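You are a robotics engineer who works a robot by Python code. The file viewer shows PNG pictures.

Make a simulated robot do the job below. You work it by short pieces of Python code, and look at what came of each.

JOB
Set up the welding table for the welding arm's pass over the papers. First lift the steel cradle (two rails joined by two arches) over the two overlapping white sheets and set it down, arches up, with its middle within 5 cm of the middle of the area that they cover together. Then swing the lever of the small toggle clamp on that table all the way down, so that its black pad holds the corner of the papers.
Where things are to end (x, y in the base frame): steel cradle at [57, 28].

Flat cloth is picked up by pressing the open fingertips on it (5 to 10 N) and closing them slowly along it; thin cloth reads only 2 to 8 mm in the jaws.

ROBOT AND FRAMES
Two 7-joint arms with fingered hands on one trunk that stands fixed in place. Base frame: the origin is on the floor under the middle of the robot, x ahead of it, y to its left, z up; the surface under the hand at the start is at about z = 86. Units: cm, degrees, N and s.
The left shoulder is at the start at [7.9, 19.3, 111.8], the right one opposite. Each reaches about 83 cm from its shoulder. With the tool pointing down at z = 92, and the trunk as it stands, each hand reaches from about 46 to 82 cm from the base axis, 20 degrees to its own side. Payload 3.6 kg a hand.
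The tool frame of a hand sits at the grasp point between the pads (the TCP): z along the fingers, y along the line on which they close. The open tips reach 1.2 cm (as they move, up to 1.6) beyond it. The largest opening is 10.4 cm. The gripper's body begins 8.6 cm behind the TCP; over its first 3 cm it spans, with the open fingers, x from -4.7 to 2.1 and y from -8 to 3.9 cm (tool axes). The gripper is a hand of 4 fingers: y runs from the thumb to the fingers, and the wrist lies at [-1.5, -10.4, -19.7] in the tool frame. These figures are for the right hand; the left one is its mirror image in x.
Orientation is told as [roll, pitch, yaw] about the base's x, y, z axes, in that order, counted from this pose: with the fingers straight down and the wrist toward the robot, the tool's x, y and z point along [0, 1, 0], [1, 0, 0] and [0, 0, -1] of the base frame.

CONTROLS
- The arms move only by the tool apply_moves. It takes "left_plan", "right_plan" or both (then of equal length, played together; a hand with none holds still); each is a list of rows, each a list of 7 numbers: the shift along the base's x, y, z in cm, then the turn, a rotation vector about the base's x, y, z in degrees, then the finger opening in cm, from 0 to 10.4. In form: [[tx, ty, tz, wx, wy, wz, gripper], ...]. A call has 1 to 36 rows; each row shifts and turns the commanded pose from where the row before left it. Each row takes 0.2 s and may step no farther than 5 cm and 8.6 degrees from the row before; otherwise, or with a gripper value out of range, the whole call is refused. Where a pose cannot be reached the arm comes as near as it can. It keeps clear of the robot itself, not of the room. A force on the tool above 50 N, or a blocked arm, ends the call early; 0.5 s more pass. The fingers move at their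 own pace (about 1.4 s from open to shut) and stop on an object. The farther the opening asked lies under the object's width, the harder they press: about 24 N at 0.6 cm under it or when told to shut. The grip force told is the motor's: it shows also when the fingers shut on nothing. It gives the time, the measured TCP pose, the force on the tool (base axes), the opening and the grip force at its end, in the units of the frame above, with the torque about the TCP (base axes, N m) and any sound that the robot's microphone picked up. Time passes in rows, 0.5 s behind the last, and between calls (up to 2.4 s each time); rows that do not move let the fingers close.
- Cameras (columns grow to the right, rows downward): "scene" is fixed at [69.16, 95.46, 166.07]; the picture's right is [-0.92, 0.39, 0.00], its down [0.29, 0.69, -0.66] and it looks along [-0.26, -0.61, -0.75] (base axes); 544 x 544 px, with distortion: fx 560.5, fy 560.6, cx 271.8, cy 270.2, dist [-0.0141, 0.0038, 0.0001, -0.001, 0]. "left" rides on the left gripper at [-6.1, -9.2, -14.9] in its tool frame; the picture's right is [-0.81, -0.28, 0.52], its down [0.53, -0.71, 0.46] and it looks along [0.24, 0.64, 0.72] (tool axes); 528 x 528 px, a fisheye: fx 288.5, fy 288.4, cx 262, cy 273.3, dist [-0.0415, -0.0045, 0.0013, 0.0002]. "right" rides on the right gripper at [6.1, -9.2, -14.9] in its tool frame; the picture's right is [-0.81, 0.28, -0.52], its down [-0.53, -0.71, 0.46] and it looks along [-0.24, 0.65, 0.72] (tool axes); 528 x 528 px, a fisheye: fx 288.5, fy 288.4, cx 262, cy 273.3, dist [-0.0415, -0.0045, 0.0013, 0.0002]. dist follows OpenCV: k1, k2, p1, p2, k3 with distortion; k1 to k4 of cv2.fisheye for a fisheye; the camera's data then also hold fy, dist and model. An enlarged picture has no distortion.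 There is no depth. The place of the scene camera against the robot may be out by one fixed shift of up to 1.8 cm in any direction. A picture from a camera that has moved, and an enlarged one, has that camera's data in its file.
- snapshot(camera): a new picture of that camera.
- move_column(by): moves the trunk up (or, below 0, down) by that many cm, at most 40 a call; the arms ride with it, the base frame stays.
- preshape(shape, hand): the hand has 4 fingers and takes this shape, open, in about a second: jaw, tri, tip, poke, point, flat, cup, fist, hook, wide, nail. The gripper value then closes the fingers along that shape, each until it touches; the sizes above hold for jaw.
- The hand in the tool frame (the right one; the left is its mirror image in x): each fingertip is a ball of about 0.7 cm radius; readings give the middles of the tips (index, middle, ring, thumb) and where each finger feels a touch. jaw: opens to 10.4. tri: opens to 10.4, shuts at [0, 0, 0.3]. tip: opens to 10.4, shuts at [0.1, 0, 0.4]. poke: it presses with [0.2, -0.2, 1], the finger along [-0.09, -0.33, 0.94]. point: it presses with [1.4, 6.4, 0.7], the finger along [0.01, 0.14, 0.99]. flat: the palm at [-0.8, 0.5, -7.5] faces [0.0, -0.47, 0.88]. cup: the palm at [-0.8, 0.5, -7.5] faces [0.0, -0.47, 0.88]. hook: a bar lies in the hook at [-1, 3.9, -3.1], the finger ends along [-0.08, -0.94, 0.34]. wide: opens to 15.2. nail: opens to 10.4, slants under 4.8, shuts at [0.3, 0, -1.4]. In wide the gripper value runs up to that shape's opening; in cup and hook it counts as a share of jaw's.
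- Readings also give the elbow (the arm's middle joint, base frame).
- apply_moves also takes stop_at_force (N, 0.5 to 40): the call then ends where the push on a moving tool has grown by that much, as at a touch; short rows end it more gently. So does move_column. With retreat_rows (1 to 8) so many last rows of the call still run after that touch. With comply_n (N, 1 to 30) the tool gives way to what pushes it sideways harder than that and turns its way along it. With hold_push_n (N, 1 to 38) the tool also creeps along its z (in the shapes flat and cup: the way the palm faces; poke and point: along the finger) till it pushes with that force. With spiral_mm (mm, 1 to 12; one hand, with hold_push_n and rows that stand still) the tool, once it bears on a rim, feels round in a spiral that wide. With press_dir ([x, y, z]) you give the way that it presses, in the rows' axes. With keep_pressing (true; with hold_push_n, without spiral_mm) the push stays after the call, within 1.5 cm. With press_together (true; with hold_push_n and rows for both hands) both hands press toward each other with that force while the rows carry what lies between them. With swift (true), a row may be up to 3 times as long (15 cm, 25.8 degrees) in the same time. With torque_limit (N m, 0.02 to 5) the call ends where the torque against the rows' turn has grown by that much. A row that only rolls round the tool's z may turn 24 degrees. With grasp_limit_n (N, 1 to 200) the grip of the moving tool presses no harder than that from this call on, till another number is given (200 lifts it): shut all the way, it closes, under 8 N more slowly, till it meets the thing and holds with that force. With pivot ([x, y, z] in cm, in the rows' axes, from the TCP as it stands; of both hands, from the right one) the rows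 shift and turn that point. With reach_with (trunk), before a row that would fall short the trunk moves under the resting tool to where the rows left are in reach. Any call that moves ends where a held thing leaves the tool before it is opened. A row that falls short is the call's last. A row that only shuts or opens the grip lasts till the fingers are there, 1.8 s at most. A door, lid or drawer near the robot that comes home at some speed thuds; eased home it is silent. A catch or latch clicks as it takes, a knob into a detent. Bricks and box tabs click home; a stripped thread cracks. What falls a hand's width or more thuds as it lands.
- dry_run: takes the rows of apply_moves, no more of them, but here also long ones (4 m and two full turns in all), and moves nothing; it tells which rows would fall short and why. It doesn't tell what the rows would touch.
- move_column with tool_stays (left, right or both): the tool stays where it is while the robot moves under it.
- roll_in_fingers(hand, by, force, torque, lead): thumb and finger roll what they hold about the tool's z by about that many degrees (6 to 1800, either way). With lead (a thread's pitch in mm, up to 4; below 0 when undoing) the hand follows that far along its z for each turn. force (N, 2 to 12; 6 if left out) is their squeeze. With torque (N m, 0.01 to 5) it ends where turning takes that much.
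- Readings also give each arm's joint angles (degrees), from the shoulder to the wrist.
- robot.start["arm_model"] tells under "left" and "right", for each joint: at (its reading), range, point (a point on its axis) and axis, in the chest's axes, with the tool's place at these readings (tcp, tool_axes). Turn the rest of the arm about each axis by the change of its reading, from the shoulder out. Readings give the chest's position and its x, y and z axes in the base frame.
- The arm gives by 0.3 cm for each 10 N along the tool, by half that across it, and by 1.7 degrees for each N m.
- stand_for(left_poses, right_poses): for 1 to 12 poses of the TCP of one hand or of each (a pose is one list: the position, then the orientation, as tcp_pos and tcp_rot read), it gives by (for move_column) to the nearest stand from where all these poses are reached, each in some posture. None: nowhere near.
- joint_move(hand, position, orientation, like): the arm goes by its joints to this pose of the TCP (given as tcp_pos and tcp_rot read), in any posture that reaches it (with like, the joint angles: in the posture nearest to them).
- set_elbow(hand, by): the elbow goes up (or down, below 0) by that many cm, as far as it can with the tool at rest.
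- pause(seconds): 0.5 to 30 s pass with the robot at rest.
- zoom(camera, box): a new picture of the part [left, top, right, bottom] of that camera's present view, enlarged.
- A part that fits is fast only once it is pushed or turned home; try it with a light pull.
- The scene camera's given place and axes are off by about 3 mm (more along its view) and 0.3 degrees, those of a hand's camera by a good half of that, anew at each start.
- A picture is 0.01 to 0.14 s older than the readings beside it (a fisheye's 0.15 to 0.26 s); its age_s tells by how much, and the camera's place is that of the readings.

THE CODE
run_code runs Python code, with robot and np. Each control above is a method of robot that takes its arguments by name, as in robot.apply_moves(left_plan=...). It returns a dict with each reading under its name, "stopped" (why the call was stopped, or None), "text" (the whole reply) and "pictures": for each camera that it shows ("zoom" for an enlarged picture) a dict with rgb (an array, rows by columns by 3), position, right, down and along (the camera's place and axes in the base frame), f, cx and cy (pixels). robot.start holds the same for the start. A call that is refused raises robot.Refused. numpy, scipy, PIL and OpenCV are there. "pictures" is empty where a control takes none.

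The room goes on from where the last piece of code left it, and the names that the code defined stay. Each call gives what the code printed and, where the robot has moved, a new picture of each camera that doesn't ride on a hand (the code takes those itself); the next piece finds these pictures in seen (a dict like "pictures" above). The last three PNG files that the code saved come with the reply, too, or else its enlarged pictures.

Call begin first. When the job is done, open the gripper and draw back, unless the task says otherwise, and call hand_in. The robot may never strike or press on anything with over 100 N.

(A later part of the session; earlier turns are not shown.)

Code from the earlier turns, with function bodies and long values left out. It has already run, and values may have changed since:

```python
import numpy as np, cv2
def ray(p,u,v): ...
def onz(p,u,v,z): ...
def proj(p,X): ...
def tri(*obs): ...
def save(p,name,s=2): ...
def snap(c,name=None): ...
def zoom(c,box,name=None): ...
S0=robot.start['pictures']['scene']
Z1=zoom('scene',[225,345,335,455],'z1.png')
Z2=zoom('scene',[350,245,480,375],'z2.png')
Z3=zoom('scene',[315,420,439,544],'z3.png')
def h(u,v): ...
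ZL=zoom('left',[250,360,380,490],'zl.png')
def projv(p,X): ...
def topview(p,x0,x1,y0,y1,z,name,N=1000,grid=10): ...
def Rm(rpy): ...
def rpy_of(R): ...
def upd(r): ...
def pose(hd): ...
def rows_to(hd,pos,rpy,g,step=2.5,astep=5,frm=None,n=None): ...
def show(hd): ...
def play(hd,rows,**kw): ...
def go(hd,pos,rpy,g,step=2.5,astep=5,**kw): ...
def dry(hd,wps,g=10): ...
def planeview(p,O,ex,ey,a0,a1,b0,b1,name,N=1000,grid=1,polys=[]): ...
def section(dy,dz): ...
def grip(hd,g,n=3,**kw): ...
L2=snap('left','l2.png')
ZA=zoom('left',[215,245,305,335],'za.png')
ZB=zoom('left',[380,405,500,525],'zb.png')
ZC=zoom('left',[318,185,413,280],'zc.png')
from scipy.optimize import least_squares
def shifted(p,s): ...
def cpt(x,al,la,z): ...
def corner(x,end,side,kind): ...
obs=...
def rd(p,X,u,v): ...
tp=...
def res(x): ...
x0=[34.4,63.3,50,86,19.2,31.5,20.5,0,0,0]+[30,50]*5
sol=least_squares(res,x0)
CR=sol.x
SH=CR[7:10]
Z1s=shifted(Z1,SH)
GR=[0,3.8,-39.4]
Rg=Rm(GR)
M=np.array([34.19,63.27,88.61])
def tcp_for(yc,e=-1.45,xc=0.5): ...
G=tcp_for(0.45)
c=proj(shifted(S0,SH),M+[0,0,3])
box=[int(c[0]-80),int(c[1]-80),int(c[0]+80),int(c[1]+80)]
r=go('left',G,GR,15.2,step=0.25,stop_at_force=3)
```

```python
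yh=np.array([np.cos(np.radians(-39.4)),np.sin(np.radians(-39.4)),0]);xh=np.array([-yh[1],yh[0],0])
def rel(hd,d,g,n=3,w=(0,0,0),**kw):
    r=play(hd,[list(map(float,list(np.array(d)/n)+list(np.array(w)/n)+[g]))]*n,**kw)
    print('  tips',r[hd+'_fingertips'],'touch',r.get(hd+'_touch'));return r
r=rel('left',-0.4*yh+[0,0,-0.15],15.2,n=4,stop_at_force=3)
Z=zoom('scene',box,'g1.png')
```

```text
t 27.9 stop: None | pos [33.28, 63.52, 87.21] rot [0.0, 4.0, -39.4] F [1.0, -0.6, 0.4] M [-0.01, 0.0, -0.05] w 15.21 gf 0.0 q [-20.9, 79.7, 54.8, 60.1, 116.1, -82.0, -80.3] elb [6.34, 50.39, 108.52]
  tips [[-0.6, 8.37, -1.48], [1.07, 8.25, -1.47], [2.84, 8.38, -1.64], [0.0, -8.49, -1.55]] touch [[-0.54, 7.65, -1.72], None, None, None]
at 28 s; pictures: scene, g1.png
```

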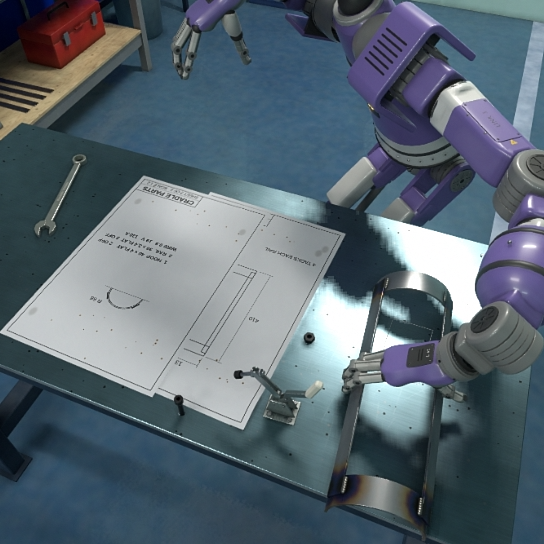

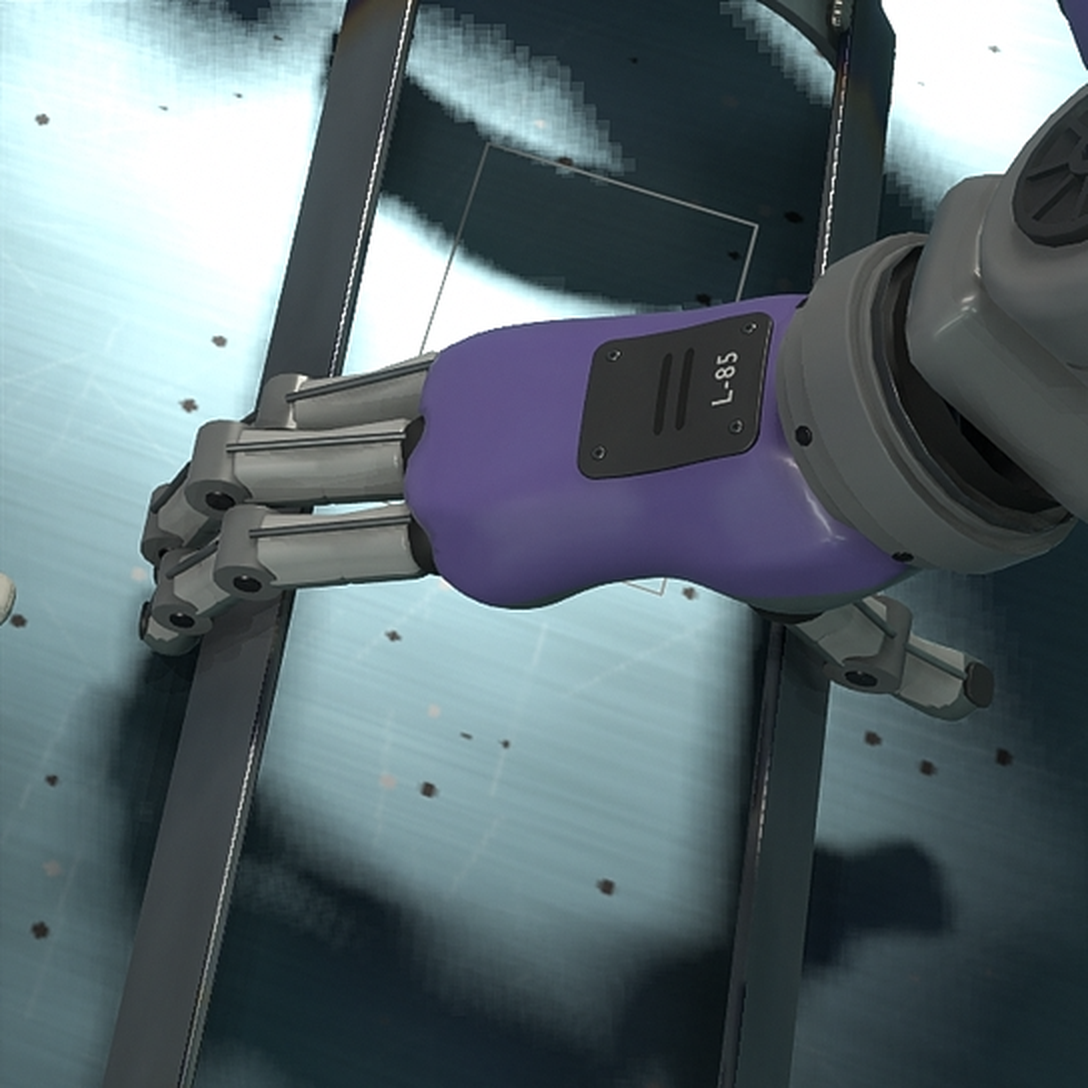

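```python
r=rel('left',[0,0,-0.22],15.2,n=2,stop_at_force=4)
r=rel('left',[0,0,0],10.0,n=5)
Z=zoom('scene',box,'g1.png')
```

```text
t 28.8 stop: None | pos [33.21, 63.52, 87.05] rot [0.1, 3.9, -39.4] F [2.7, -1.8, 1.1] M [-0.05, -0.03, 0.04] w 15.22 gf 0.0 q [-20.9, 79.7, 54.5, 60.0, 116.4, -81.8, -80.5] elb [6.17, 50.71, 108.53]
  tips [[-0.63, 8.31, -1.5], [1.07, 8.25, -1.47], [2.84, 8.38, -1.64], [0.0, -8.49, -1.55]] touch [[-0.64, 7.75, -1.97], None, None, None]
t 30.0 stop: None | pos [33.3, 63.55, 87.15] rot [0.2, 3.8, -39.7] F [0.7, -3.3, 5.2] M [0.0, 0.01, 0.03] w 14.66 gf 23.8 q [-20.7, 79.8, 54.4, 59.8, 116.6, -81.9, -80.9] elb [6.3, 50.28, 108.27]
  tips [[-0.6, 8.07, -1.44], [1.05, 7.93, -0.98], [2.82, 8.17, -1.34], [-0.11, -7.65, -0.89]] touch [[-0.56, 7.61, -1.72], [1.06, 7.58, -1.69], [2.81, 7.6, -1.69], [0.25, -4.74, -3.53]]
at 30 s; pictures: scene, g1.png
```

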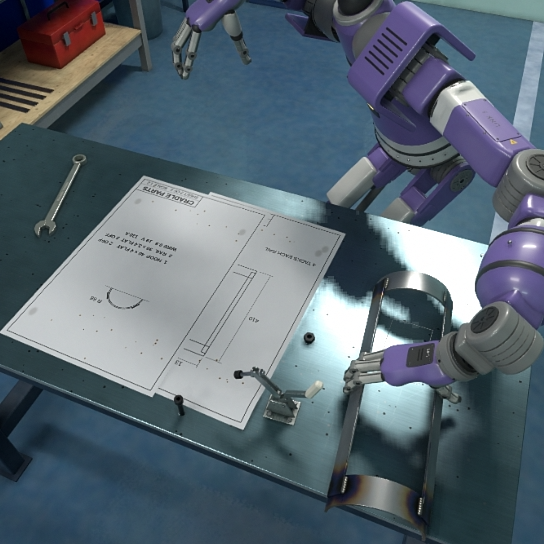

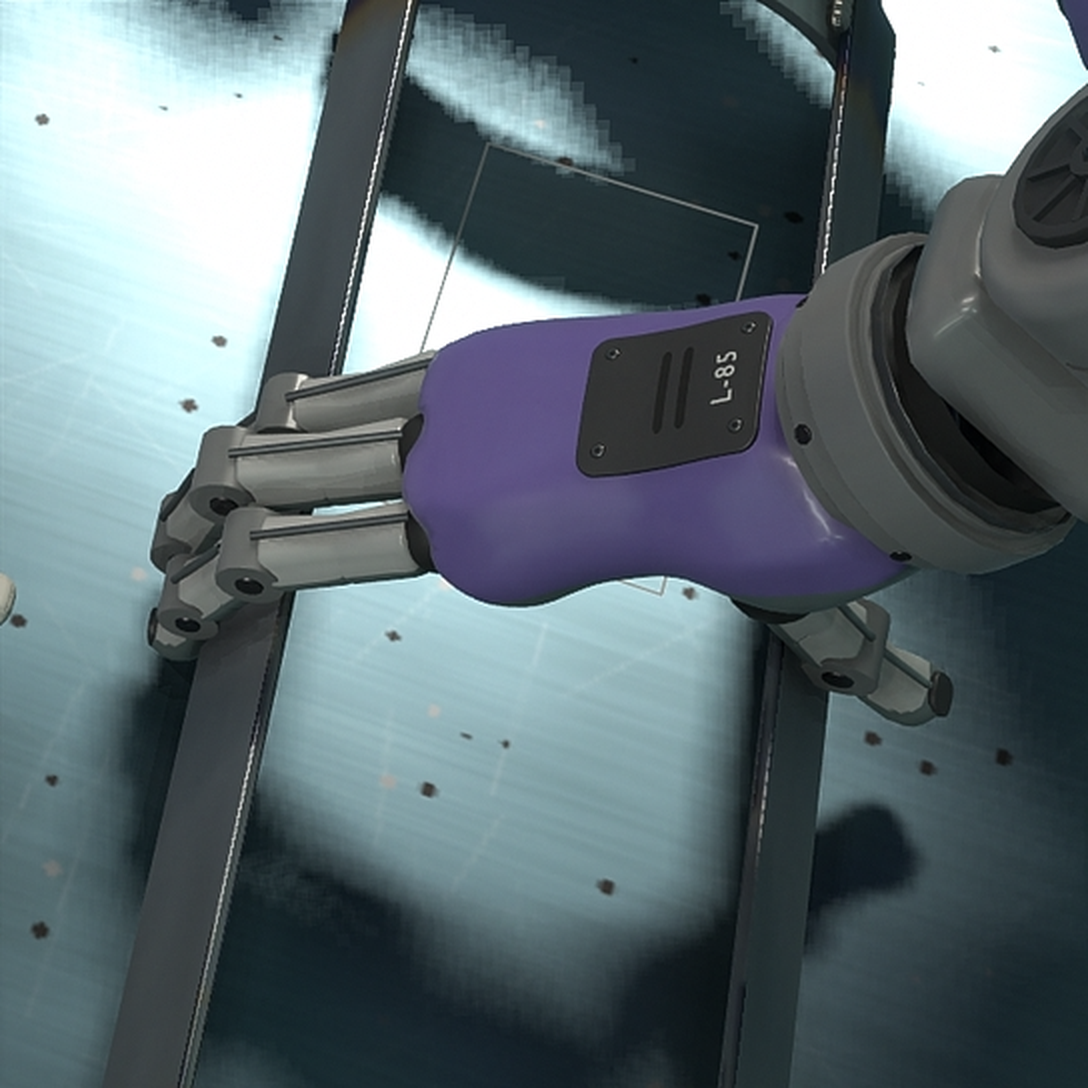

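```python
r=rel('left',[0,0,0],15.2,n=4)
p,rp=pose('left');R=Rm(rp)
Apt=p+R@np.array([1,7.6,-1.7]);print(Apt)
GR2=[0,6.6,-39.4];G2=Apt-Rm(GR2)@np.array([1,7.62,-1.92]);print(G2)
r=play('left',rows_to('left',G2,GR2,15.2,n=5),stop_at_force=5);print(r['left_fingertips'],r.get('left_touch'))
for g in (14.2,13.2,12.0):
    r=rel('left',[0,0,0],g,n=4)
Z=zoom('scene',box,'g1.png')
```

```text
t 33.2 stop: None | pos [33.3, 63.51, 87.29] rot [0.1, 3.8, -39.6] F [-1.1, 0.6, 1.8] M [0.0, 0.03, 0.03] w 15.16 gf 0.0 q [-20.6, 79.6, 54.9, 60.4, 116.0, -82.0, -80.2] elb [6.27, 50.33, 108.63]
  tips [[-0.62, 8.14, -1.39], [1.14, 8.14, -1.3], [2.85, 8.28, -1.7], [-0.01, -8.19, -1.31]] touch [[-0.56, 7.56, -1.59], None, None, [0.17, -4.83, -3.36]]
[39.86545736 59.37256481 88.48431976]
[33.21099337 63.54449606 87.45286514]
t 34.8 stop: None | pos [33.21, 63.44, 87.21] rot [0.2, 6.1, -39.3] F [3.5, -0.8, 4.3] M [-0.18, -0.18, 0.04] w 15.06 gf 0.1 q [-21.0, 79.7, 55.7, 61.8, 113.5, -82.2, -78.3] elb [6.27, 50.33, 108.63]
[[-0.62, 8.14, -1.39], [1.18, 8.15, -1.19], [2.85, 8.28, -1.7], [-0.07, -8.0, -1.14]] [[-0.61, 7.58, -1.89], None, None, [0.16, -4.82, -3.07]]
t 36.3 stop: None | pos [33.27, 63.49, 87.39] rot [0.2, 6.2, -39.3] F [3.1, -2.1, 4.2] M [-0.1, -0.11, 0.0] w 14.56 gf 14.7 q [-21.1, 79.7, 55.9, 61.9, 113.3, -82.3, -78.1] elb [6.2, 50.28, 108.59]
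  tips [[-0.58, 8.04, -1.26], [1.05, 7.77, -1.02], [2.84, 8.09, -1.54], [0.0, -7.58, -0.82]] touch [[-0.59, 7.52, -1.81], [1.09, 7.55, -1.8], [2.75, 7.51, -1.82], [0.17, -4.92, -3.05]]
t 37.4 stop: None | pos [33.3, 63.47, 87.43] rot [0.2, 6.2, -39.4] F [3.2, -3.4, 5.4] M [-0.09, -0.07, 0.01] w 14.5 gf 24.0 q [-21.1, 79.7, 55.9, 62.0, 113.2, -82.3, -78.0] elb [6.2, 50.28, 108.59]
  tips [[-0.55, 7.96, -1.21], [1.11, 7.66, -0.89], [2.81, 7.89, -1.38], [-0.01, -7.43, -0.84]] touch [[-0.64, 7.51, -1.73], [1.03, 7.56, -1.8], [2.79, 7.51, -1.72], [0.23, -4.85, -3.01]]
t 38.7 stop: None | pos [33.24, 63.28, 87.49] rot [0.3, 5.9, -39.4] F [4.5, -2.8, 6.3] M [-0.15, -0.09, 0.0] w 14.3 gf 23.7 q [-21.0, 79.7, 55.9, 62.0, 113.4, -82.3, -78.1] elb [6.2, 50.28, 108.59]
  tips [[-0.59, 7.92, -1.11], [1.13, 7.58, -0.82], [2.69, 7.86, -1.35], [0.0, -7.59, -0.79]] touch [[-0.57, 7.27, -1.73], [1.13, 7.35, -1.7], [2.67, 7.46, -1.65], [0.22, -5.08, -2.99]]
at 39 s; pictures: scene, g1.png
```

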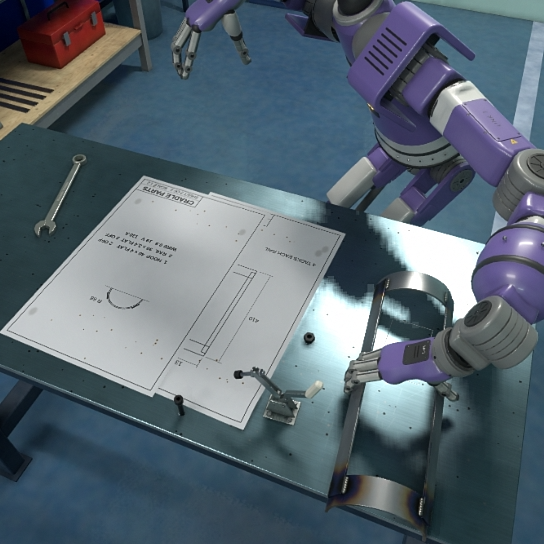

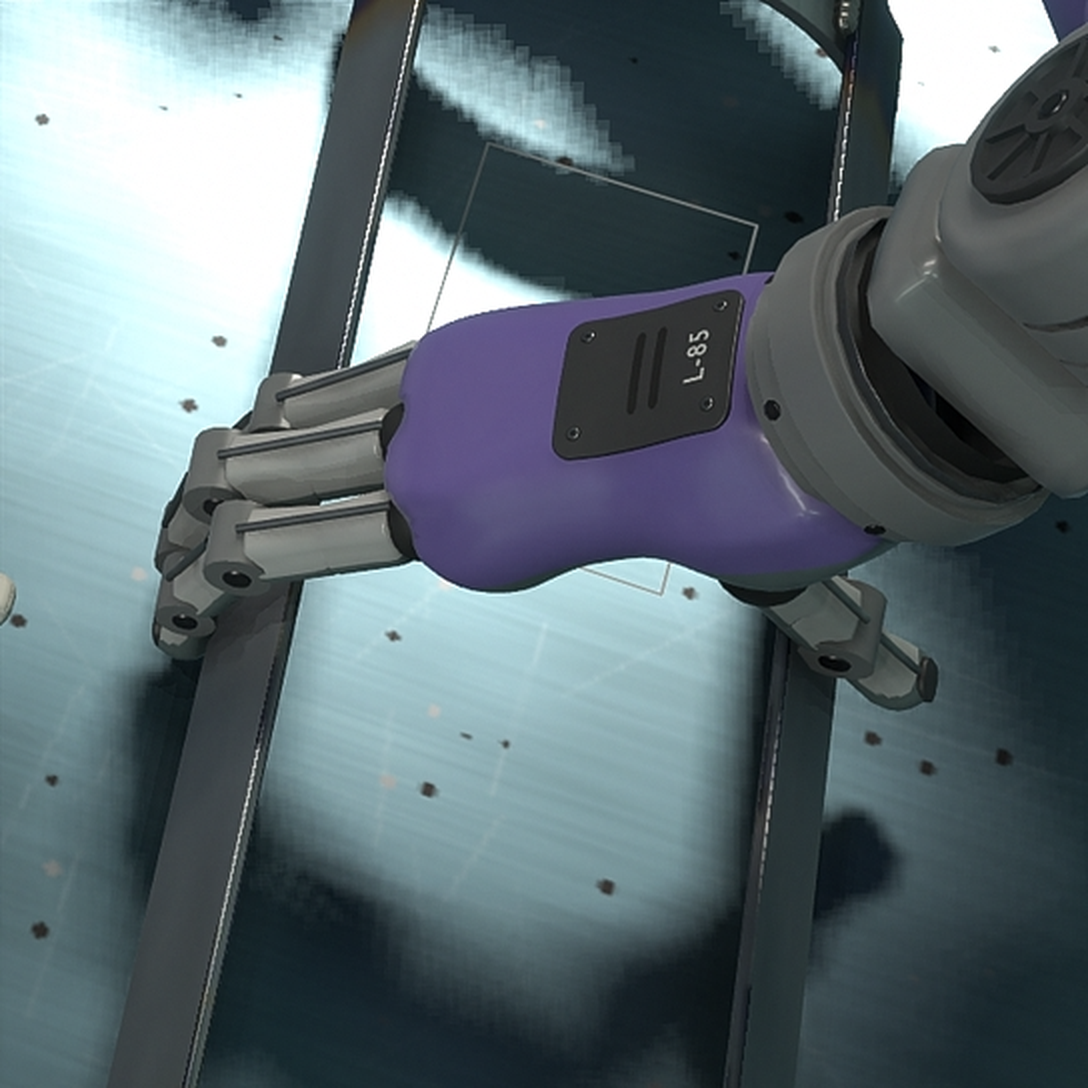

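```python
for i in range(4):
    r=play('left',[[0,0,0.12,0,0,0,12.0]]*2+[[0,0,0,0,0,0,12.0]]*3);print('  ',r['left_fingertips'],r.get('left_touch'))
Z=zoom('scene',box,'g1.png')
```

```text
t 40.0 stop: None | pos [33.31, 63.38, 87.63] rot [0.2, 6.1, -39.5] F [3.2, -2.8, 4.4] M [-0.09, -0.16, 0.0] w 14.01 gf 24.0 q [-20.9, 79.8, 56.1, 61.9, 113.1, -82.5, -77.9] elb [6.41, 50.61, 108.57]
   [[-0.64, 7.72, -1.01], [1.16, 7.45, -0.72], [2.72, 7.73, -1.11], [-0.05, -7.29, -0.66]] [[-0.7, 7.22, -1.5], [1.15, 7.14, -1.49], [2.84, 7.18, -1.51], [0.17, -5.2, -2.81]]
t 41.0 stop: None | pos [33.33, 63.26, 87.73] rot [0.1, 6.3, -39.5] F [4.5, -2.9, 3.5] M [-0.03, -0.02, -0.01] w 13.5 gf 24.1 q [-20.9, 79.7, 56.5, 62.3, 112.6, -82.9, -77.4] elb [6.08, 50.54, 108.4]
   [[-0.6, 7.27, -0.68], [1.08, 7.17, -0.55], [2.85, 7.44, -1.01], [0.02, -7.1, -0.62]] [[-0.58, 6.9, -1.31], [1.06, 6.94, -1.36], [2.85, 6.89, -1.43], [0.27, -5.62, -2.58]]
t 42.2 stop: None | pos [33.24, 63.43, 87.97] rot [0.1, 6.6, -39.5] F [3.8, -3.1, 1.8] M [-0.02, 0.13, -0.06] w 13.36 gf 24.2 q [-20.8, 79.8, 56.7, 62.0, 112.3, -83.3, -77.5] elb [6.3, 50.27, 108.73]
   [[-0.61, 7.16, -0.69], [1.14, 7.0, -0.52], [2.85, 7.32, -0.89], [0.02, -7.1, -0.62]] [[-0.63, 6.72, -1.3], [1.03, 6.79, -1.36], [2.84, 6.82, -1.33], [0.28, -5.68, -2.5]]
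t 43.4 stop: None | pos [33.27, 63.36, 88.11] rot [0.1, 6.8, -39.4] F [4.1, -2.1, -0.4] M [0.06, 0.07, -0.02] w 13.02 gf 24.3 q [-20.8, 79.7, 57.2, 62.3, 111.8, -83.6, -77.1] elb [6.36, 50.51, 108.34]
   [[-0.63, 7.12, -0.6], [1.14, 6.81, -0.3], [2.75, 7.26, -0.89], [0.01, -7.16, -0.49]] [[-0.63, 6.7, -1.05], [1.05, 6.56, -1.12], [2.82, 6.56, -1.09], [0.02, -6.7, -0.32]]
at 43 s; pictures: scene, g1.png
```

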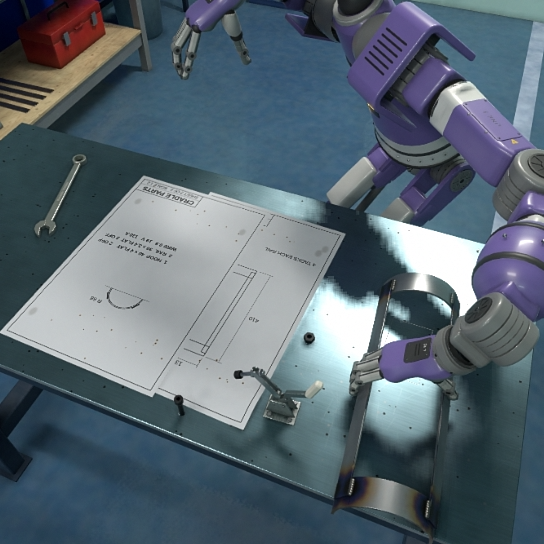

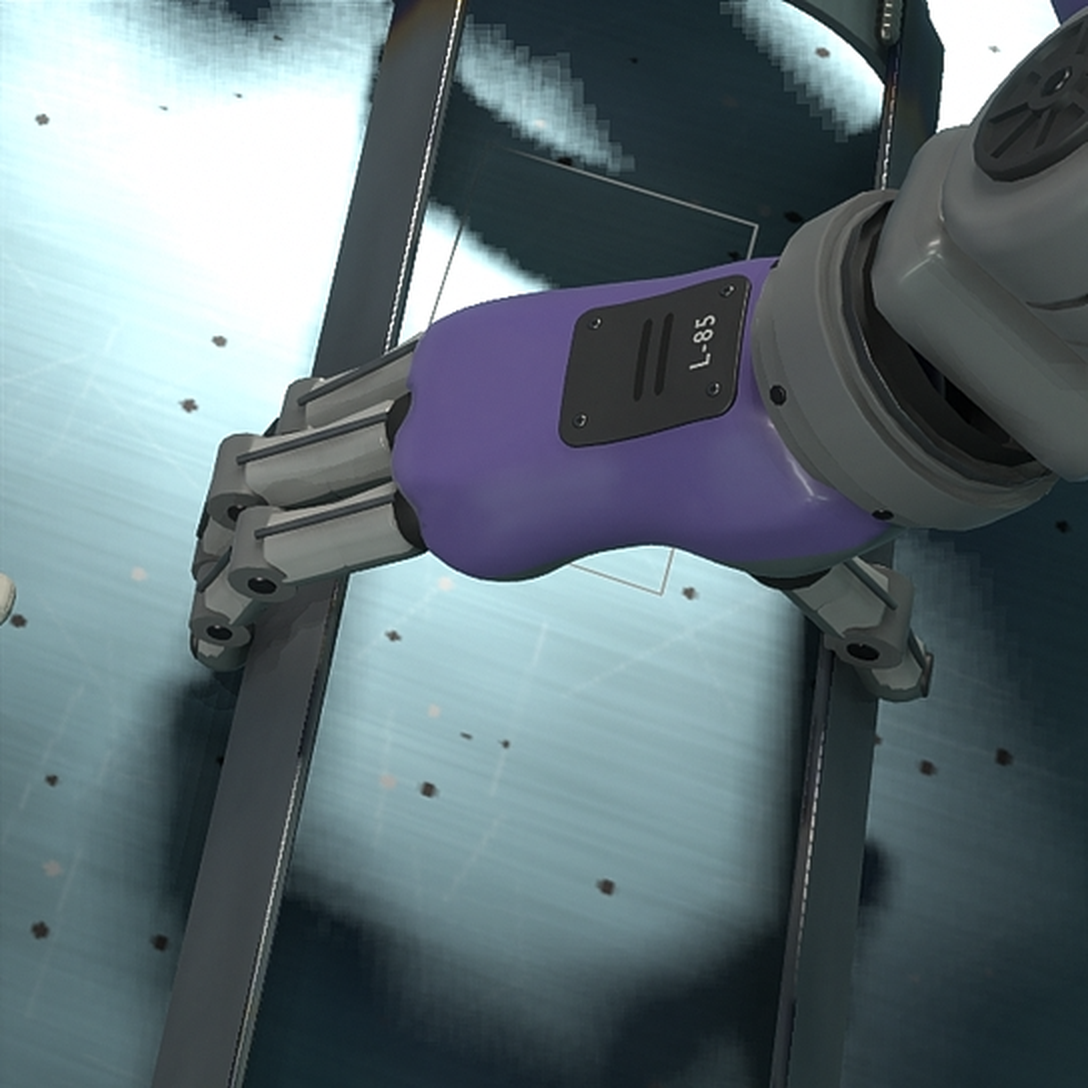

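```python
p,rp=pose('left');R=Rm(rp)
Apt=p+R@np.array([1,6.6,-1.09]);print('A',Apt,(Apt-M)@yh,(Apt-M)@xh)
r=rel('left',[0,0,0],15.2,n=8)
GR3=[0,2.0,-39.4];G3=Apt-Rm(GR3)@np.array([1,7.6,-1.95]);print(G3)
p,rp=pose('left')
r=play('left',rows_to('left',[G3[0],G3[1],p[2]],rp,15.2,n=4),stop_at_force=6);print(r['left_fingertips'],r.get('left_touch'))
r=play('left',rows_to('left',G3,GR3,15.2,n=10),stop_at_force=8);print(r['left_fingertips'],r.get('left_touch'))
Z=zoom('scene',box,'g1.png')
```

```text
A [39.0675762  59.88946043 88.41259762] 5.914798502385922 0.4836900184631298
t 46.1 stop: None | pos [33.19, 63.5, 88.06] rot [0.0, 6.7, -39.4] F [-0.3, 0.1, -0.4] M [0.04, 0.01, 0.0] w 15.21 gf 0.1 q [-20.7, 79.6, 57.3, 62.2, 111.8, -83.7, -77.2] elb [6.36, 50.51, 108.34]
  tips [[-0.56, 8.25, -1.45], [1.12, 8.27, -1.42], [2.81, 8.42, -1.68], [-0.11, -8.38, -1.61]] touch [None, None, None, [0.01, -5.72, -2.25]]
[32.51106044 63.9809361  86.72902168]
t 47.3 stop: None | pos [32.42, 63.98, 87.96] rot [0.0, 6.7, -39.4] F [-0.3, -0.5, 0.3] M [0.01, 0.02, 0.0] w 15.2 gf 0.1 q [-20.5, 79.0, 57.8, 61.4, 111.2, -84.7, -78.2] elb [5.97, 50.31, 108.7]
[[-0.56, 8.25, -1.45], [1.12, 8.27, -1.42], [2.81, 8.42, -1.68], [-0.01, -8.31, -1.48]] None
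t 49.7 stop: None | pos [32.42, 64.07, 86.84] rot [0.1, 2.1, -39.4] F [-0.1, 1.1, 3.1] M [0.02, 0.04, -0.01] w 15.15 gf 0.1 q [-18.8, 78.7, 53.6, 57.8, 117.1, -83.3, -83.0] elb [5.9, 50.19, 107.95]
[[-0.55, 8.28, -1.47], [1.12, 8.27, -1.42], [2.81, 8.42, -1.68], [0.03, -8.42, -1.61]] [[-0.65, 7.61, -1.68], None, None, [0.32, -4.73, -3.79]]
at 50 s; pictures: scene, g1.png
```

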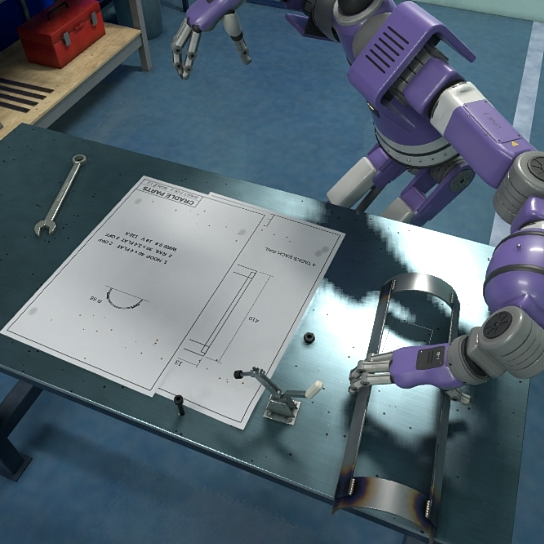

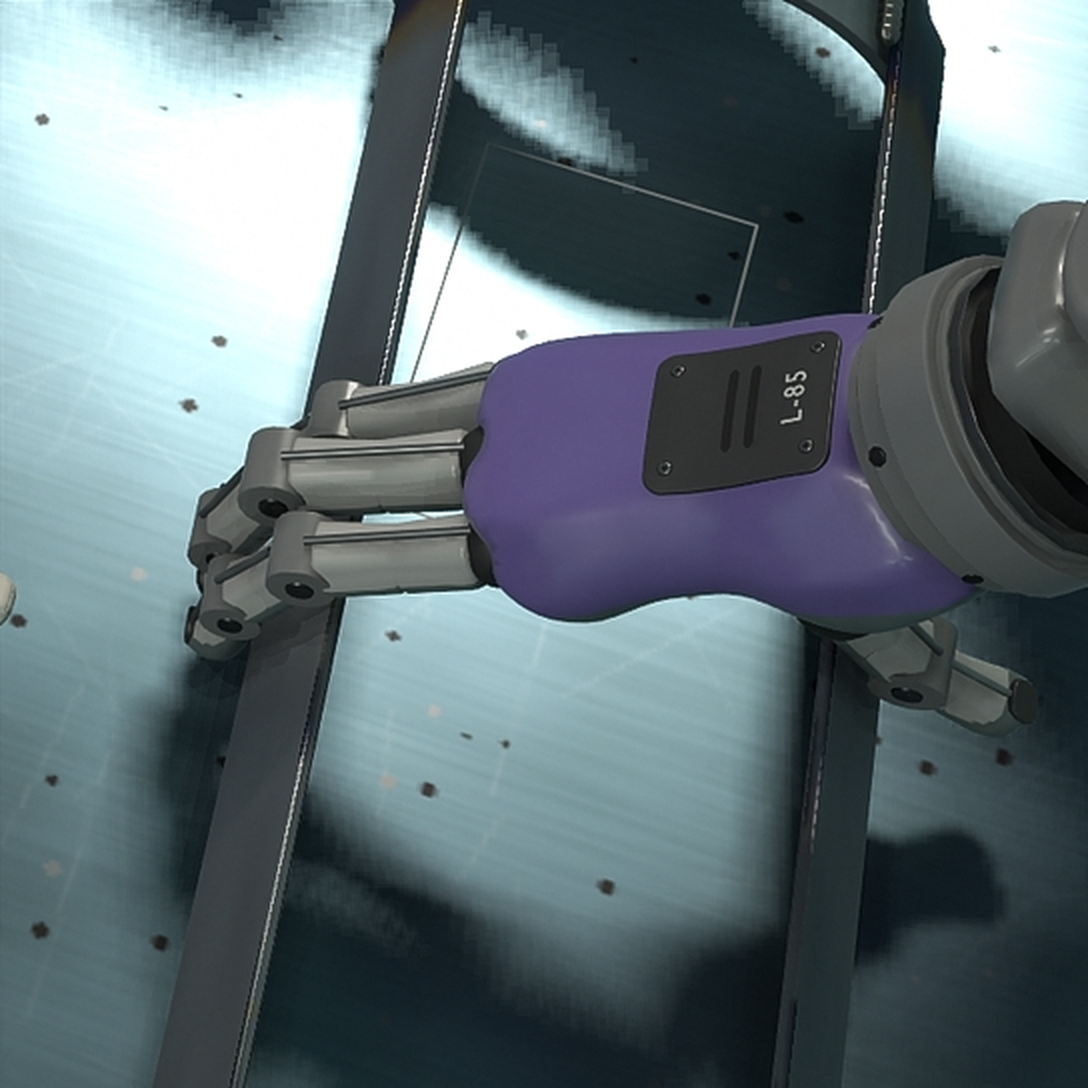

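```python
def tp_(r): print('  ',r['left_fingertips'],r.get('left_touch'))
r=rel('left',[0,0,0],0.0,n=4)
for i in range(4):
    r=play('left',[list(0.1*yh)+[0,0,0,0.0]]*2+[[0,0,0,0,0,0,0.0]]*4);tp_(r)
Z=zoom('scene',box,'g1.png')
```

```text
t 51.0 stop: None | pos [32.59, 64.08, 87.02] rot [0.1, 1.9, -39.6] F [-0.6, 2.6, 6.3] M [-0.04, 0.01, -0.11] w 14.6 gf 23.9 q [-18.7, 78.8, 53.7, 57.7, 117.2, -83.5, -83.2] elb [5.9, 50.19, 107.95]
  tips [[-0.57, 7.96, -1.35], [1.06, 7.91, -1.07], [2.76, 8.09, -1.35], [-0.08, -7.89, -1.04]] touch [[-0.63, 7.6, -1.57], [1.14, 7.57, -1.7], [2.81, 7.6, -1.65], [0.19, -4.66, -3.69]]
t 52.3 stop: None | pos [32.67, 63.99, 87.05] rot [0.2, 1.4, -39.4] F [-2.8, 1.6, 7.0] M [-0.17, -0.17, -0.02] w 14.45 gf 23.7 q [-18.5, 78.7, 53.6, 57.8, 117.5, -83.3, -83.1] elb [6.13, 50.4, 108.13]
   [[-0.61, 7.89, -1.21], [1.12, 7.78, -0.91], [2.81, 8.0, -1.24], [-0.12, -7.87, -1.1]] [[-0.6, 7.52, -1.44], [1.06, 7.58, -1.46], [2.71, 7.51, -1.46], [0.29, -4.79, -3.64]]
t 53.8 stop: None | pos [32.65, 63.82, 87.06] rot [0.1, 1.3, -39.4] F [-4.6, 3.5, 8.4] M [-0.21, -0.26, -0.03] w 14.45 gf 23.4 q [-18.4, 78.7, 53.4, 57.9, 117.7, -83.1, -82.9] elb [6.11, 50.26, 108.03]
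   [[-0.61, 7.89, -1.21], [1.04, 7.74, -0.74], [2.87, 7.86, -1.27], [0.03, -8.09, -1.22]] [[-0.57, 7.4, -1.31], [1.1, 7.43, -1.46], [2.84, 7.43, -1.4], [0.31, -5.01, -3.72]]
t 55.1 stop: None | pos [32.87, 63.83, 87.11] rot [0.1, 1.3, -39.4] F [-6.5, 2.7, 8.0] M [-0.15, -0.26, -0.02] w 14.48 gf 24.2 q [-18.4, 78.9, 53.1, 58.0, 117.9, -82.9, -82.7] elb [6.32, 49.98, 108.24]
   [[-0.65, 7.85, -1.23], [1.04, 7.74, -0.74], [2.77, 7.79, -1.21], [-0.11, -8.19, -1.22]] [[-0.61, 7.34, -1.36], [1.07, 7.28, -1.43], [2.84, 7.42, -1.42], [0.33, -4.82, -3.75]]
t 56.4 stop: None | pos [33.02, 63.6, 87.07] rot [0.1, 1.3, -39.3] F [-5.1, 3.1, 7.7] M [-0.12, -0.18, -0.02] w 14.47 gf 24.0 q [-18.3, 79.0, 52.9, 58.4, 117.9, -82.6, -82.3] elb [6.32, 49.98, 108.24]
   [[-0.65, 7.85, -1.23], [1.04, 7.74, -0.74], [2.77, 7.79, -1.21], [-0.11, -8.19, -1.22]] [[-0.64, 7.33, -1.41], [1.11, 7.25, -1.43], [2.89, 7.38, -1.43], [0.3, -4.92, -3.62]]
at 56 s; pictures: scene, g1.png
```

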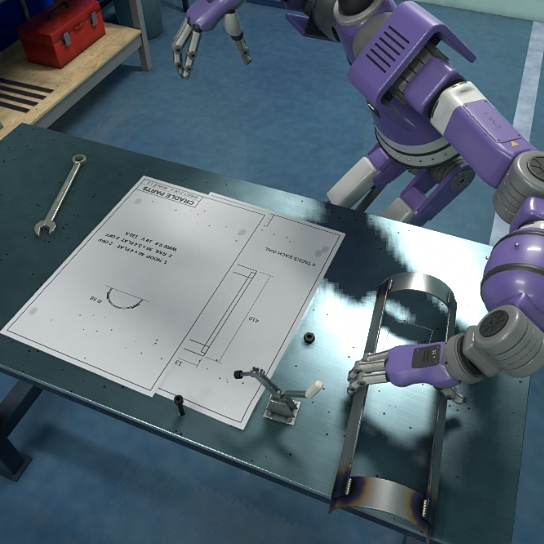

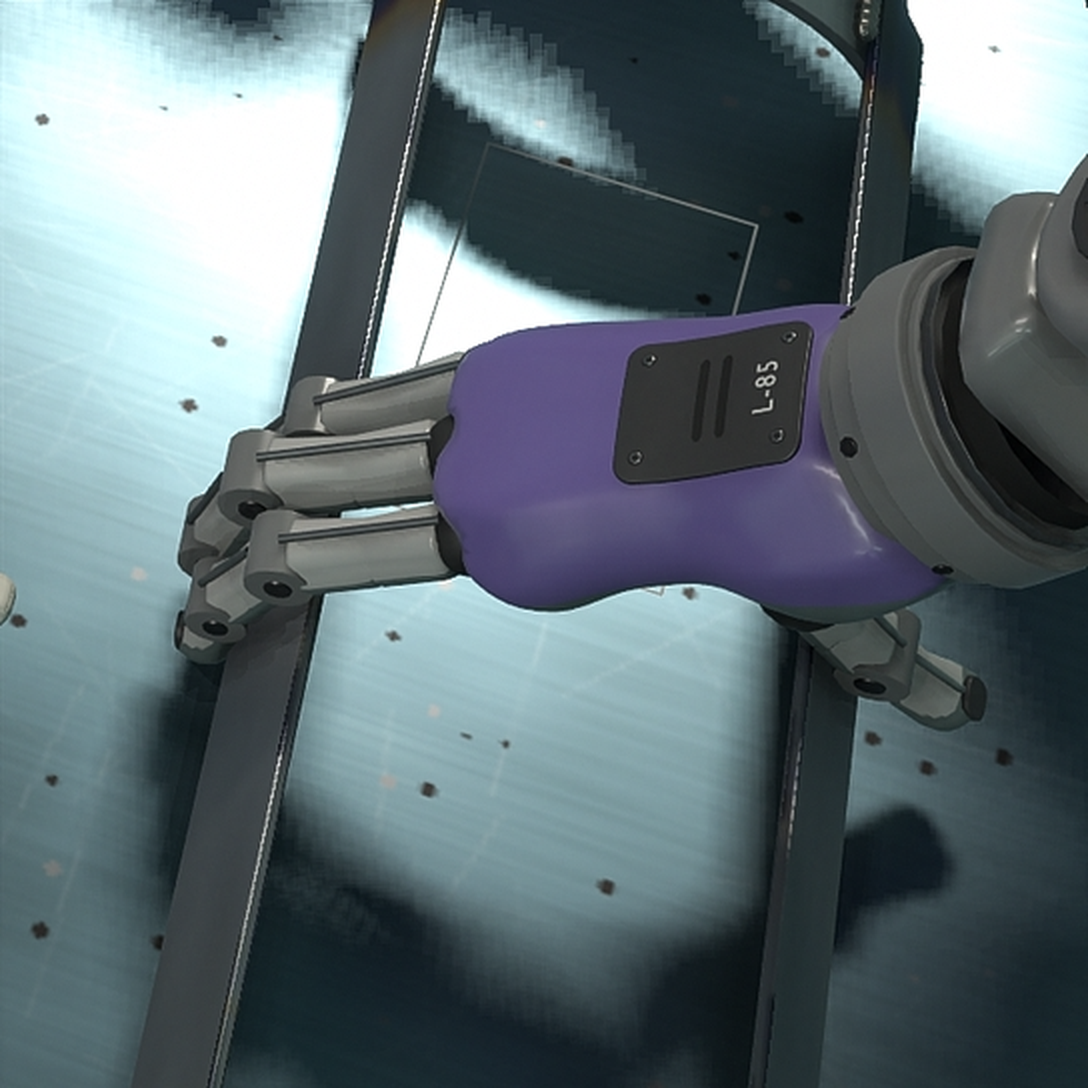

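```python
for i in range(3):
    r=play('left',[list(np.array([0,0,0.09])-0.03*yh)+list(0.35*xh)+[12.0]]*2+[[0,0,0,0,0,0,12.0]]*3);tp_(r)
Z=zoom('scene',box,'g1.png')
```

```text
t 58.5 stop: None | pos [33.06, 63.6, 87.28] rot [-0.1, 1.8, -39.2] F [-3.5, 2.0, 5.8] M [-0.22, -0.32, 0.03] w 14.51 gf 23.9 q [-18.3, 79.1, 53.1, 58.5, 117.4, -82.9, -81.7] elb [6.09, 50.2, 108.14]
   [[-0.65, 7.85, -1.23], [1.04, 7.74, -0.74], [2.77, 7.79, -1.21], [-0.02, -8.06, -1.28]] [[-0.71, 7.32, -1.45], [1.13, 7.31, -1.44], [2.84, 7.35, -1.38], [0.34, -4.96, -3.61]]
t 59.5 stop: None | pos [32.99, 63.56, 87.36] rot [-0.1, 2.5, -39.2] F [-0.8, 0.7, 3.0] M [-0.1, -0.24, 0.03] w 14.52 gf 24.1 q [-18.4, 79.0, 53.8, 59.2, 116.3, -83.1, -81.0] elb [6.26, 50.18, 108.49]
   [[-0.65, 7.85, -1.23], [1.04, 7.74, -0.74], [2.77, 7.79, -1.21], [-0.02, -8.06, -1.18]] [[-0.73, 7.28, -1.33], [1.06, 7.29, -1.46], [2.81, 7.31, -1.37], [0.28, -5.0, -3.46]]
t 60.6 stop: None | pos [33.09, 63.65, 87.48] rot [-0.2, 3.6, -39.3] F [0.3, 0.9, 1.7] M [-0.11, -0.13, -0.05] w 14.5 gf 24.4 q [-18.6, 79.3, 54.2, 59.7, 115.1, -83.4, -80.1] elb [6.08, 50.06, 108.34]
   [[-0.65, 7.85, -1.23], [1.15, 7.56, -0.83], [2.77, 7.79, -1.21], [-0.09, -7.86, -1.15]] [[-0.77, 7.3, -1.46], [1.03, 7.4, -1.33], [2.84, 7.34, -1.4], [0.24, -5.0, -3.2]]
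at 61 s; pictures: scene, g1.png
```

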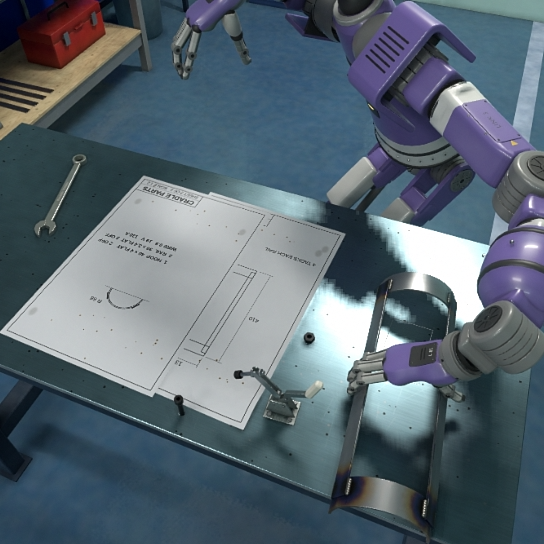

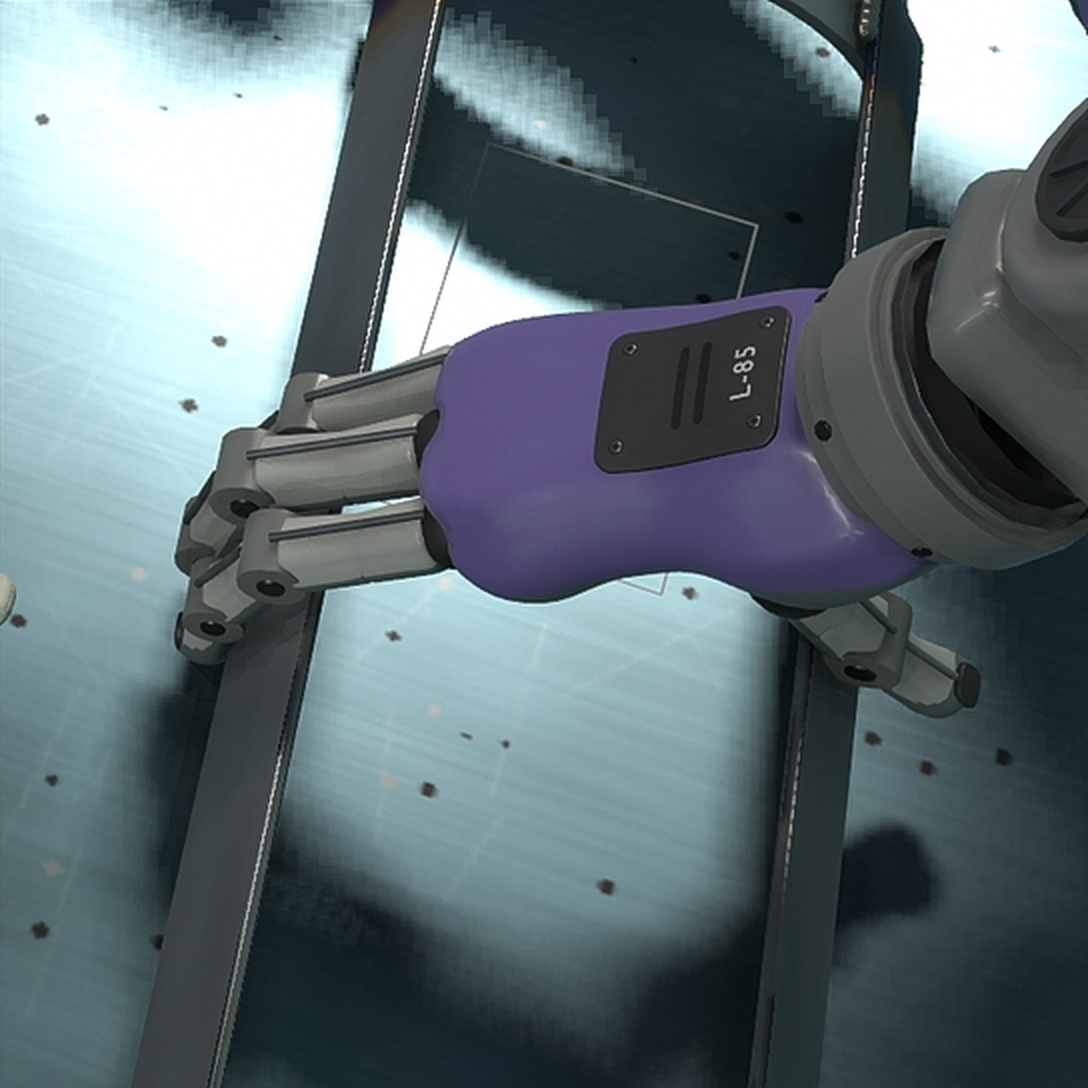

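```python
for i in range(4):
    r=play('left',[list(np.array([0,0,0.05])-0.03*yh)+list(0.5*xh)+[11.0]]*2+[[0,0,0,0,0,0,11.0]]*3);tp_(r)
Z=zoom('scene',box,'g1.png')
```

```text
t 61.7 stop: None | pos [33.08, 63.71, 87.49] rot [0.1, 4.6, -39.6] F [1.4, -2.9, 2.6] M [-0.01, -0.1, -0.06] w 14.49 gf 23.7 q [-18.8, 79.4, 54.7, 60.3, 114.0, -83.4, -79.6] elb [6.08, 50.06, 108.34]
   [[-0.63, 7.73, -1.05], [1.15, 7.56, -0.83], [2.77, 7.79, -1.21], [-0.11, -7.82, -1.1]] [[-0.73, 7.32, -1.38], [1.13, 7.31, -1.36], [2.77, 7.3, -1.38], [0.19, -5.14, -3.0]]
t 62.8 stop: None | pos [33.18, 63.59, 87.86] rot [0.0, 5.6, -39.6] F [3.7, -1.0, 3.8] M [-0.1, -0.13, -0.03] w 14.41 gf 24.2 q [-18.9, 79.7, 55.1, 60.7, 113.0, -83.7, -78.8] elb [6.77, 50.5, 108.65]
   [[-0.61, 7.59, -0.88], [1.05, 7.44, -0.73], [2.78, 7.63, -1.12], [-0.11, -7.72, -1.02]] [[-0.68, 7.08, -1.26], [1.19, 7.12, -1.26], [2.79, 7.08, -1.25], [0.07, -5.19, -2.63]]
t 63.9 stop: None | pos [33.06, 63.68, 87.91] rot [0.3, 6.5, -39.8] F [3.3, -4.8, 4.3] M [-0.11, -0.19, -0.07] w 14.26 gf 24.3 q [-19.0, 79.8, 55.5, 61.2, 111.9, -83.8, -78.2] elb [6.65, 50.56, 108.72]
   [[-0.61, 7.54, -1.01], [1.1, 7.26, -0.56], [2.78, 7.45, -1.0], [-0.09, -7.58, -0.98]] [[-0.59, 7.05, -1.33], [1.13, 7.07, -1.31], [2.79, 7.06, -1.25], [0.23, -5.46, -2.4]]
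t 65.4 stop: None | pos [33.2, 63.63, 88.18] rot [0.0, 7.4, -39.6] F [5.0, -2.9, 5.8] M [-0.17, -0.19, 0.0] w 13.1 gf 23.2 q [-19.1, 80.0, 56.0, 61.7, 111.0, -84.3, -77.1] elb [6.62, 50.56, 109.0]
   [[-0.62, 6.94, -0.6], [1.12, 6.87, -0.34], [2.79, 6.98, -0.74], [-0.08, -7.11, -0.48]] [[-0.58, 6.54, -1.12], [1.01, 6.48, -1.14], [2.77, 6.52, -1.07], [-0.01, -6.64, -0.33]]
at 65 s; pictures: scene, g1.png
```

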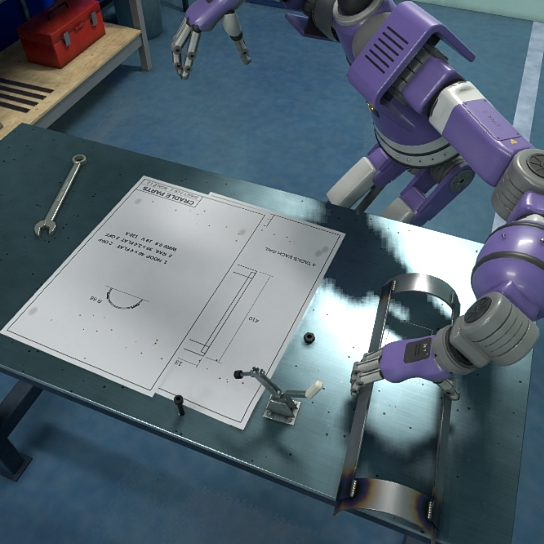

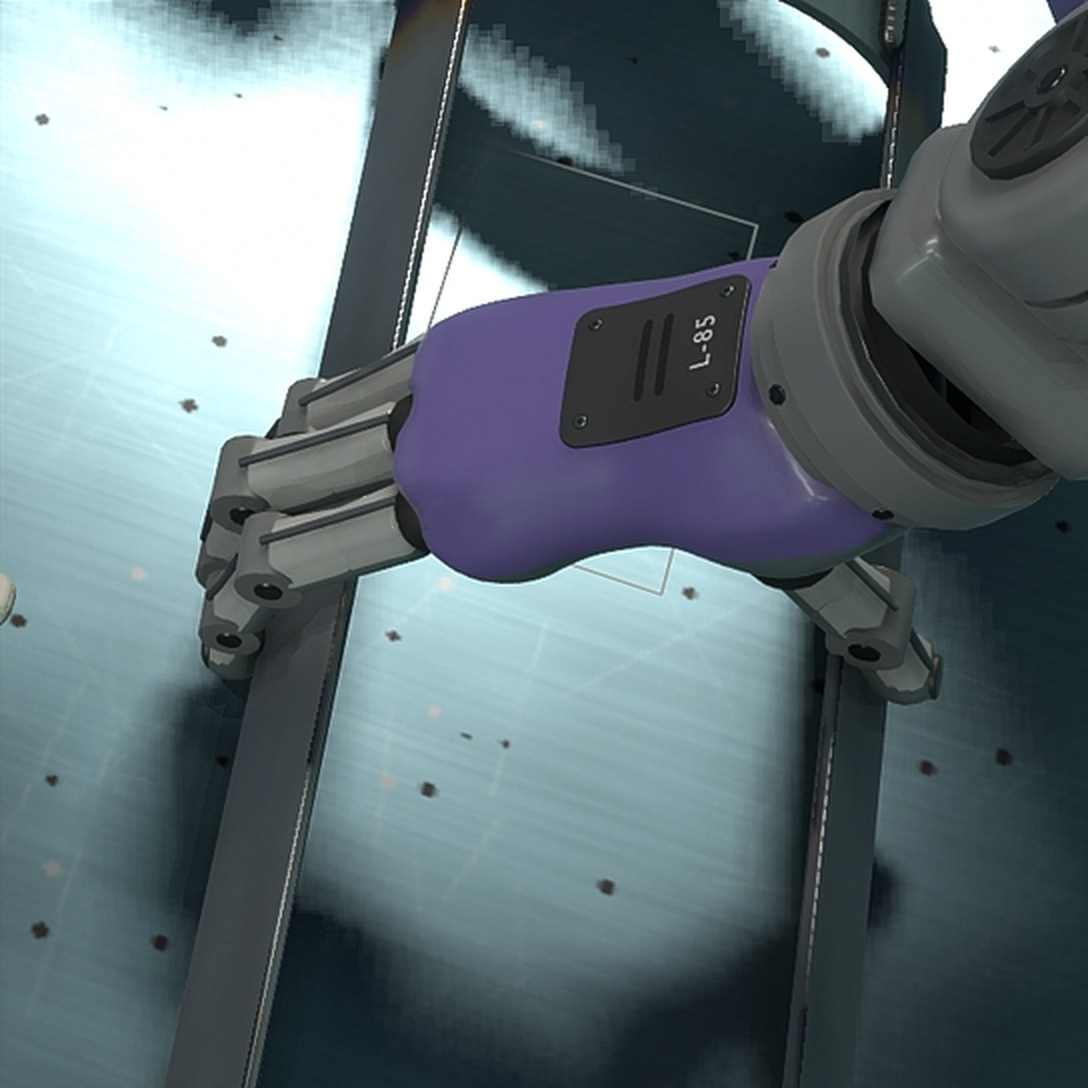

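```python
for i in range(5):
    r=play('left',[[0,0,0.125,0,0,0,10.0]]*2+[[0,0,0,0,0,0,10.0]]*3);tp_(r)
Z=zoom('scene',box,'g1.png')
```

```text
t 66.5 stop: None | pos [33.13, 63.72, 88.37] rot [0.0, 7.3, -39.7] F [3.6, -2.1, 4.4] M [-0.15, -0.11, -0.07] w 12.73 gf 23.9 q [-19.0, 80.1, 56.1, 61.5, 110.9, -84.7, -77.1] elb [6.58, 50.61, 108.67]
   [[-0.58, 6.82, -0.5], [1.15, 6.74, -0.24], [2.85, 6.96, -0.67], [-0.12, -7.12, -0.47]] [[-0.75, 6.47, -1.02], [1.13, 6.46, -0.94], [2.73, 6.49, -1.07], [-0.16, -6.64, -0.3]]
t 67.6 stop: None | pos [33.07, 63.77, 88.26] rot [-0.1, 7.7, -39.6] F [3.9, -0.7, 2.6] M [-0.15, 0.01, -0.07] w 12.67 gf 24.4 q [-19.0, 80.0, 56.5, 61.7, 110.3, -84.9, -76.8] elb [6.81, 50.34, 108.65]
   [[-0.58, 6.82, -0.5], [1.15, 6.74, -0.24], [2.85, 6.96, -0.67], [-0.12, -7.12, -0.47]] [[-0.7, 6.5, -0.82], [1.12, 6.52, -0.94], [2.84, 6.48, -0.88], [-0.12, -6.59, -0.3]]
t 68.7 stop: None | pos [32.86, 63.84, 88.45] rot [-0.2, 8.1, -39.6] F [0.4, -0.4, -2.5] M [0.0, 0.12, -0.07] w 12.58 gf 23.7 q [-18.9, 80.1, 56.8, 61.7, 109.8, -85.4, -76.6] elb [6.25, 50.41, 109.01]
   [[-0.63, 6.92, -0.41], [1.06, 6.57, -0.09], [2.82, 6.86, -0.48], [0.02, -7.15, -0.36]] [[-0.7, 6.44, -0.79], [1.08, 6.44, -0.8], [2.78, 6.44, -0.81], [-0.15, -6.65, -0.32]]
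t 69.8 stop: None | pos [32.91, 63.84, 88.53] rot [-0.3, 8.4, -39.5] F [0.6, -0.6, -6.5] M [0.17, 0.27, 0.0] w 12.5 gf 23.9 q [-18.9, 80.1, 57.1, 62.0, 109.3, -85.6, -76.1] elb [6.25, 50.41, 109.01]
   [[-0.56, 6.83, -0.29], [1.06, 6.57, -0.09], [2.83, 6.79, -0.38], [0.02, -7.15, -0.36]] [[-0.72, 6.34, -0.82], [1.06, 6.3, -0.74], [2.79, 6.34, -0.81], [-0.11, -6.61, -0.14]]
t 70.9 stop: None | pos [32.89, 63.83, 88.78] rot [-0.2, 8.4, -39.5] F [0.0, -1.8, -4.8] M [0.1, 0.24, 0.07] w 12.47 gf 23.7 q [-18.8, 80.2, 57.3, 61.8, 109.2, -85.9, -76.0] elb [6.25, 50.41, 109.01]
   [[-0.63, 6.66, -0.4], [1.1, 6.49, -0.12], [2.81, 6.62, -0.45], [0.02, -7.15, -0.36]] [[-0.62, 6.3, -0.69], [1.01, 6.37, -0.73], [2.8, 6.17, -0.76], [-0.12, -6.59, -0.16]]
at 71 s; pictures: scene, g1.png
```

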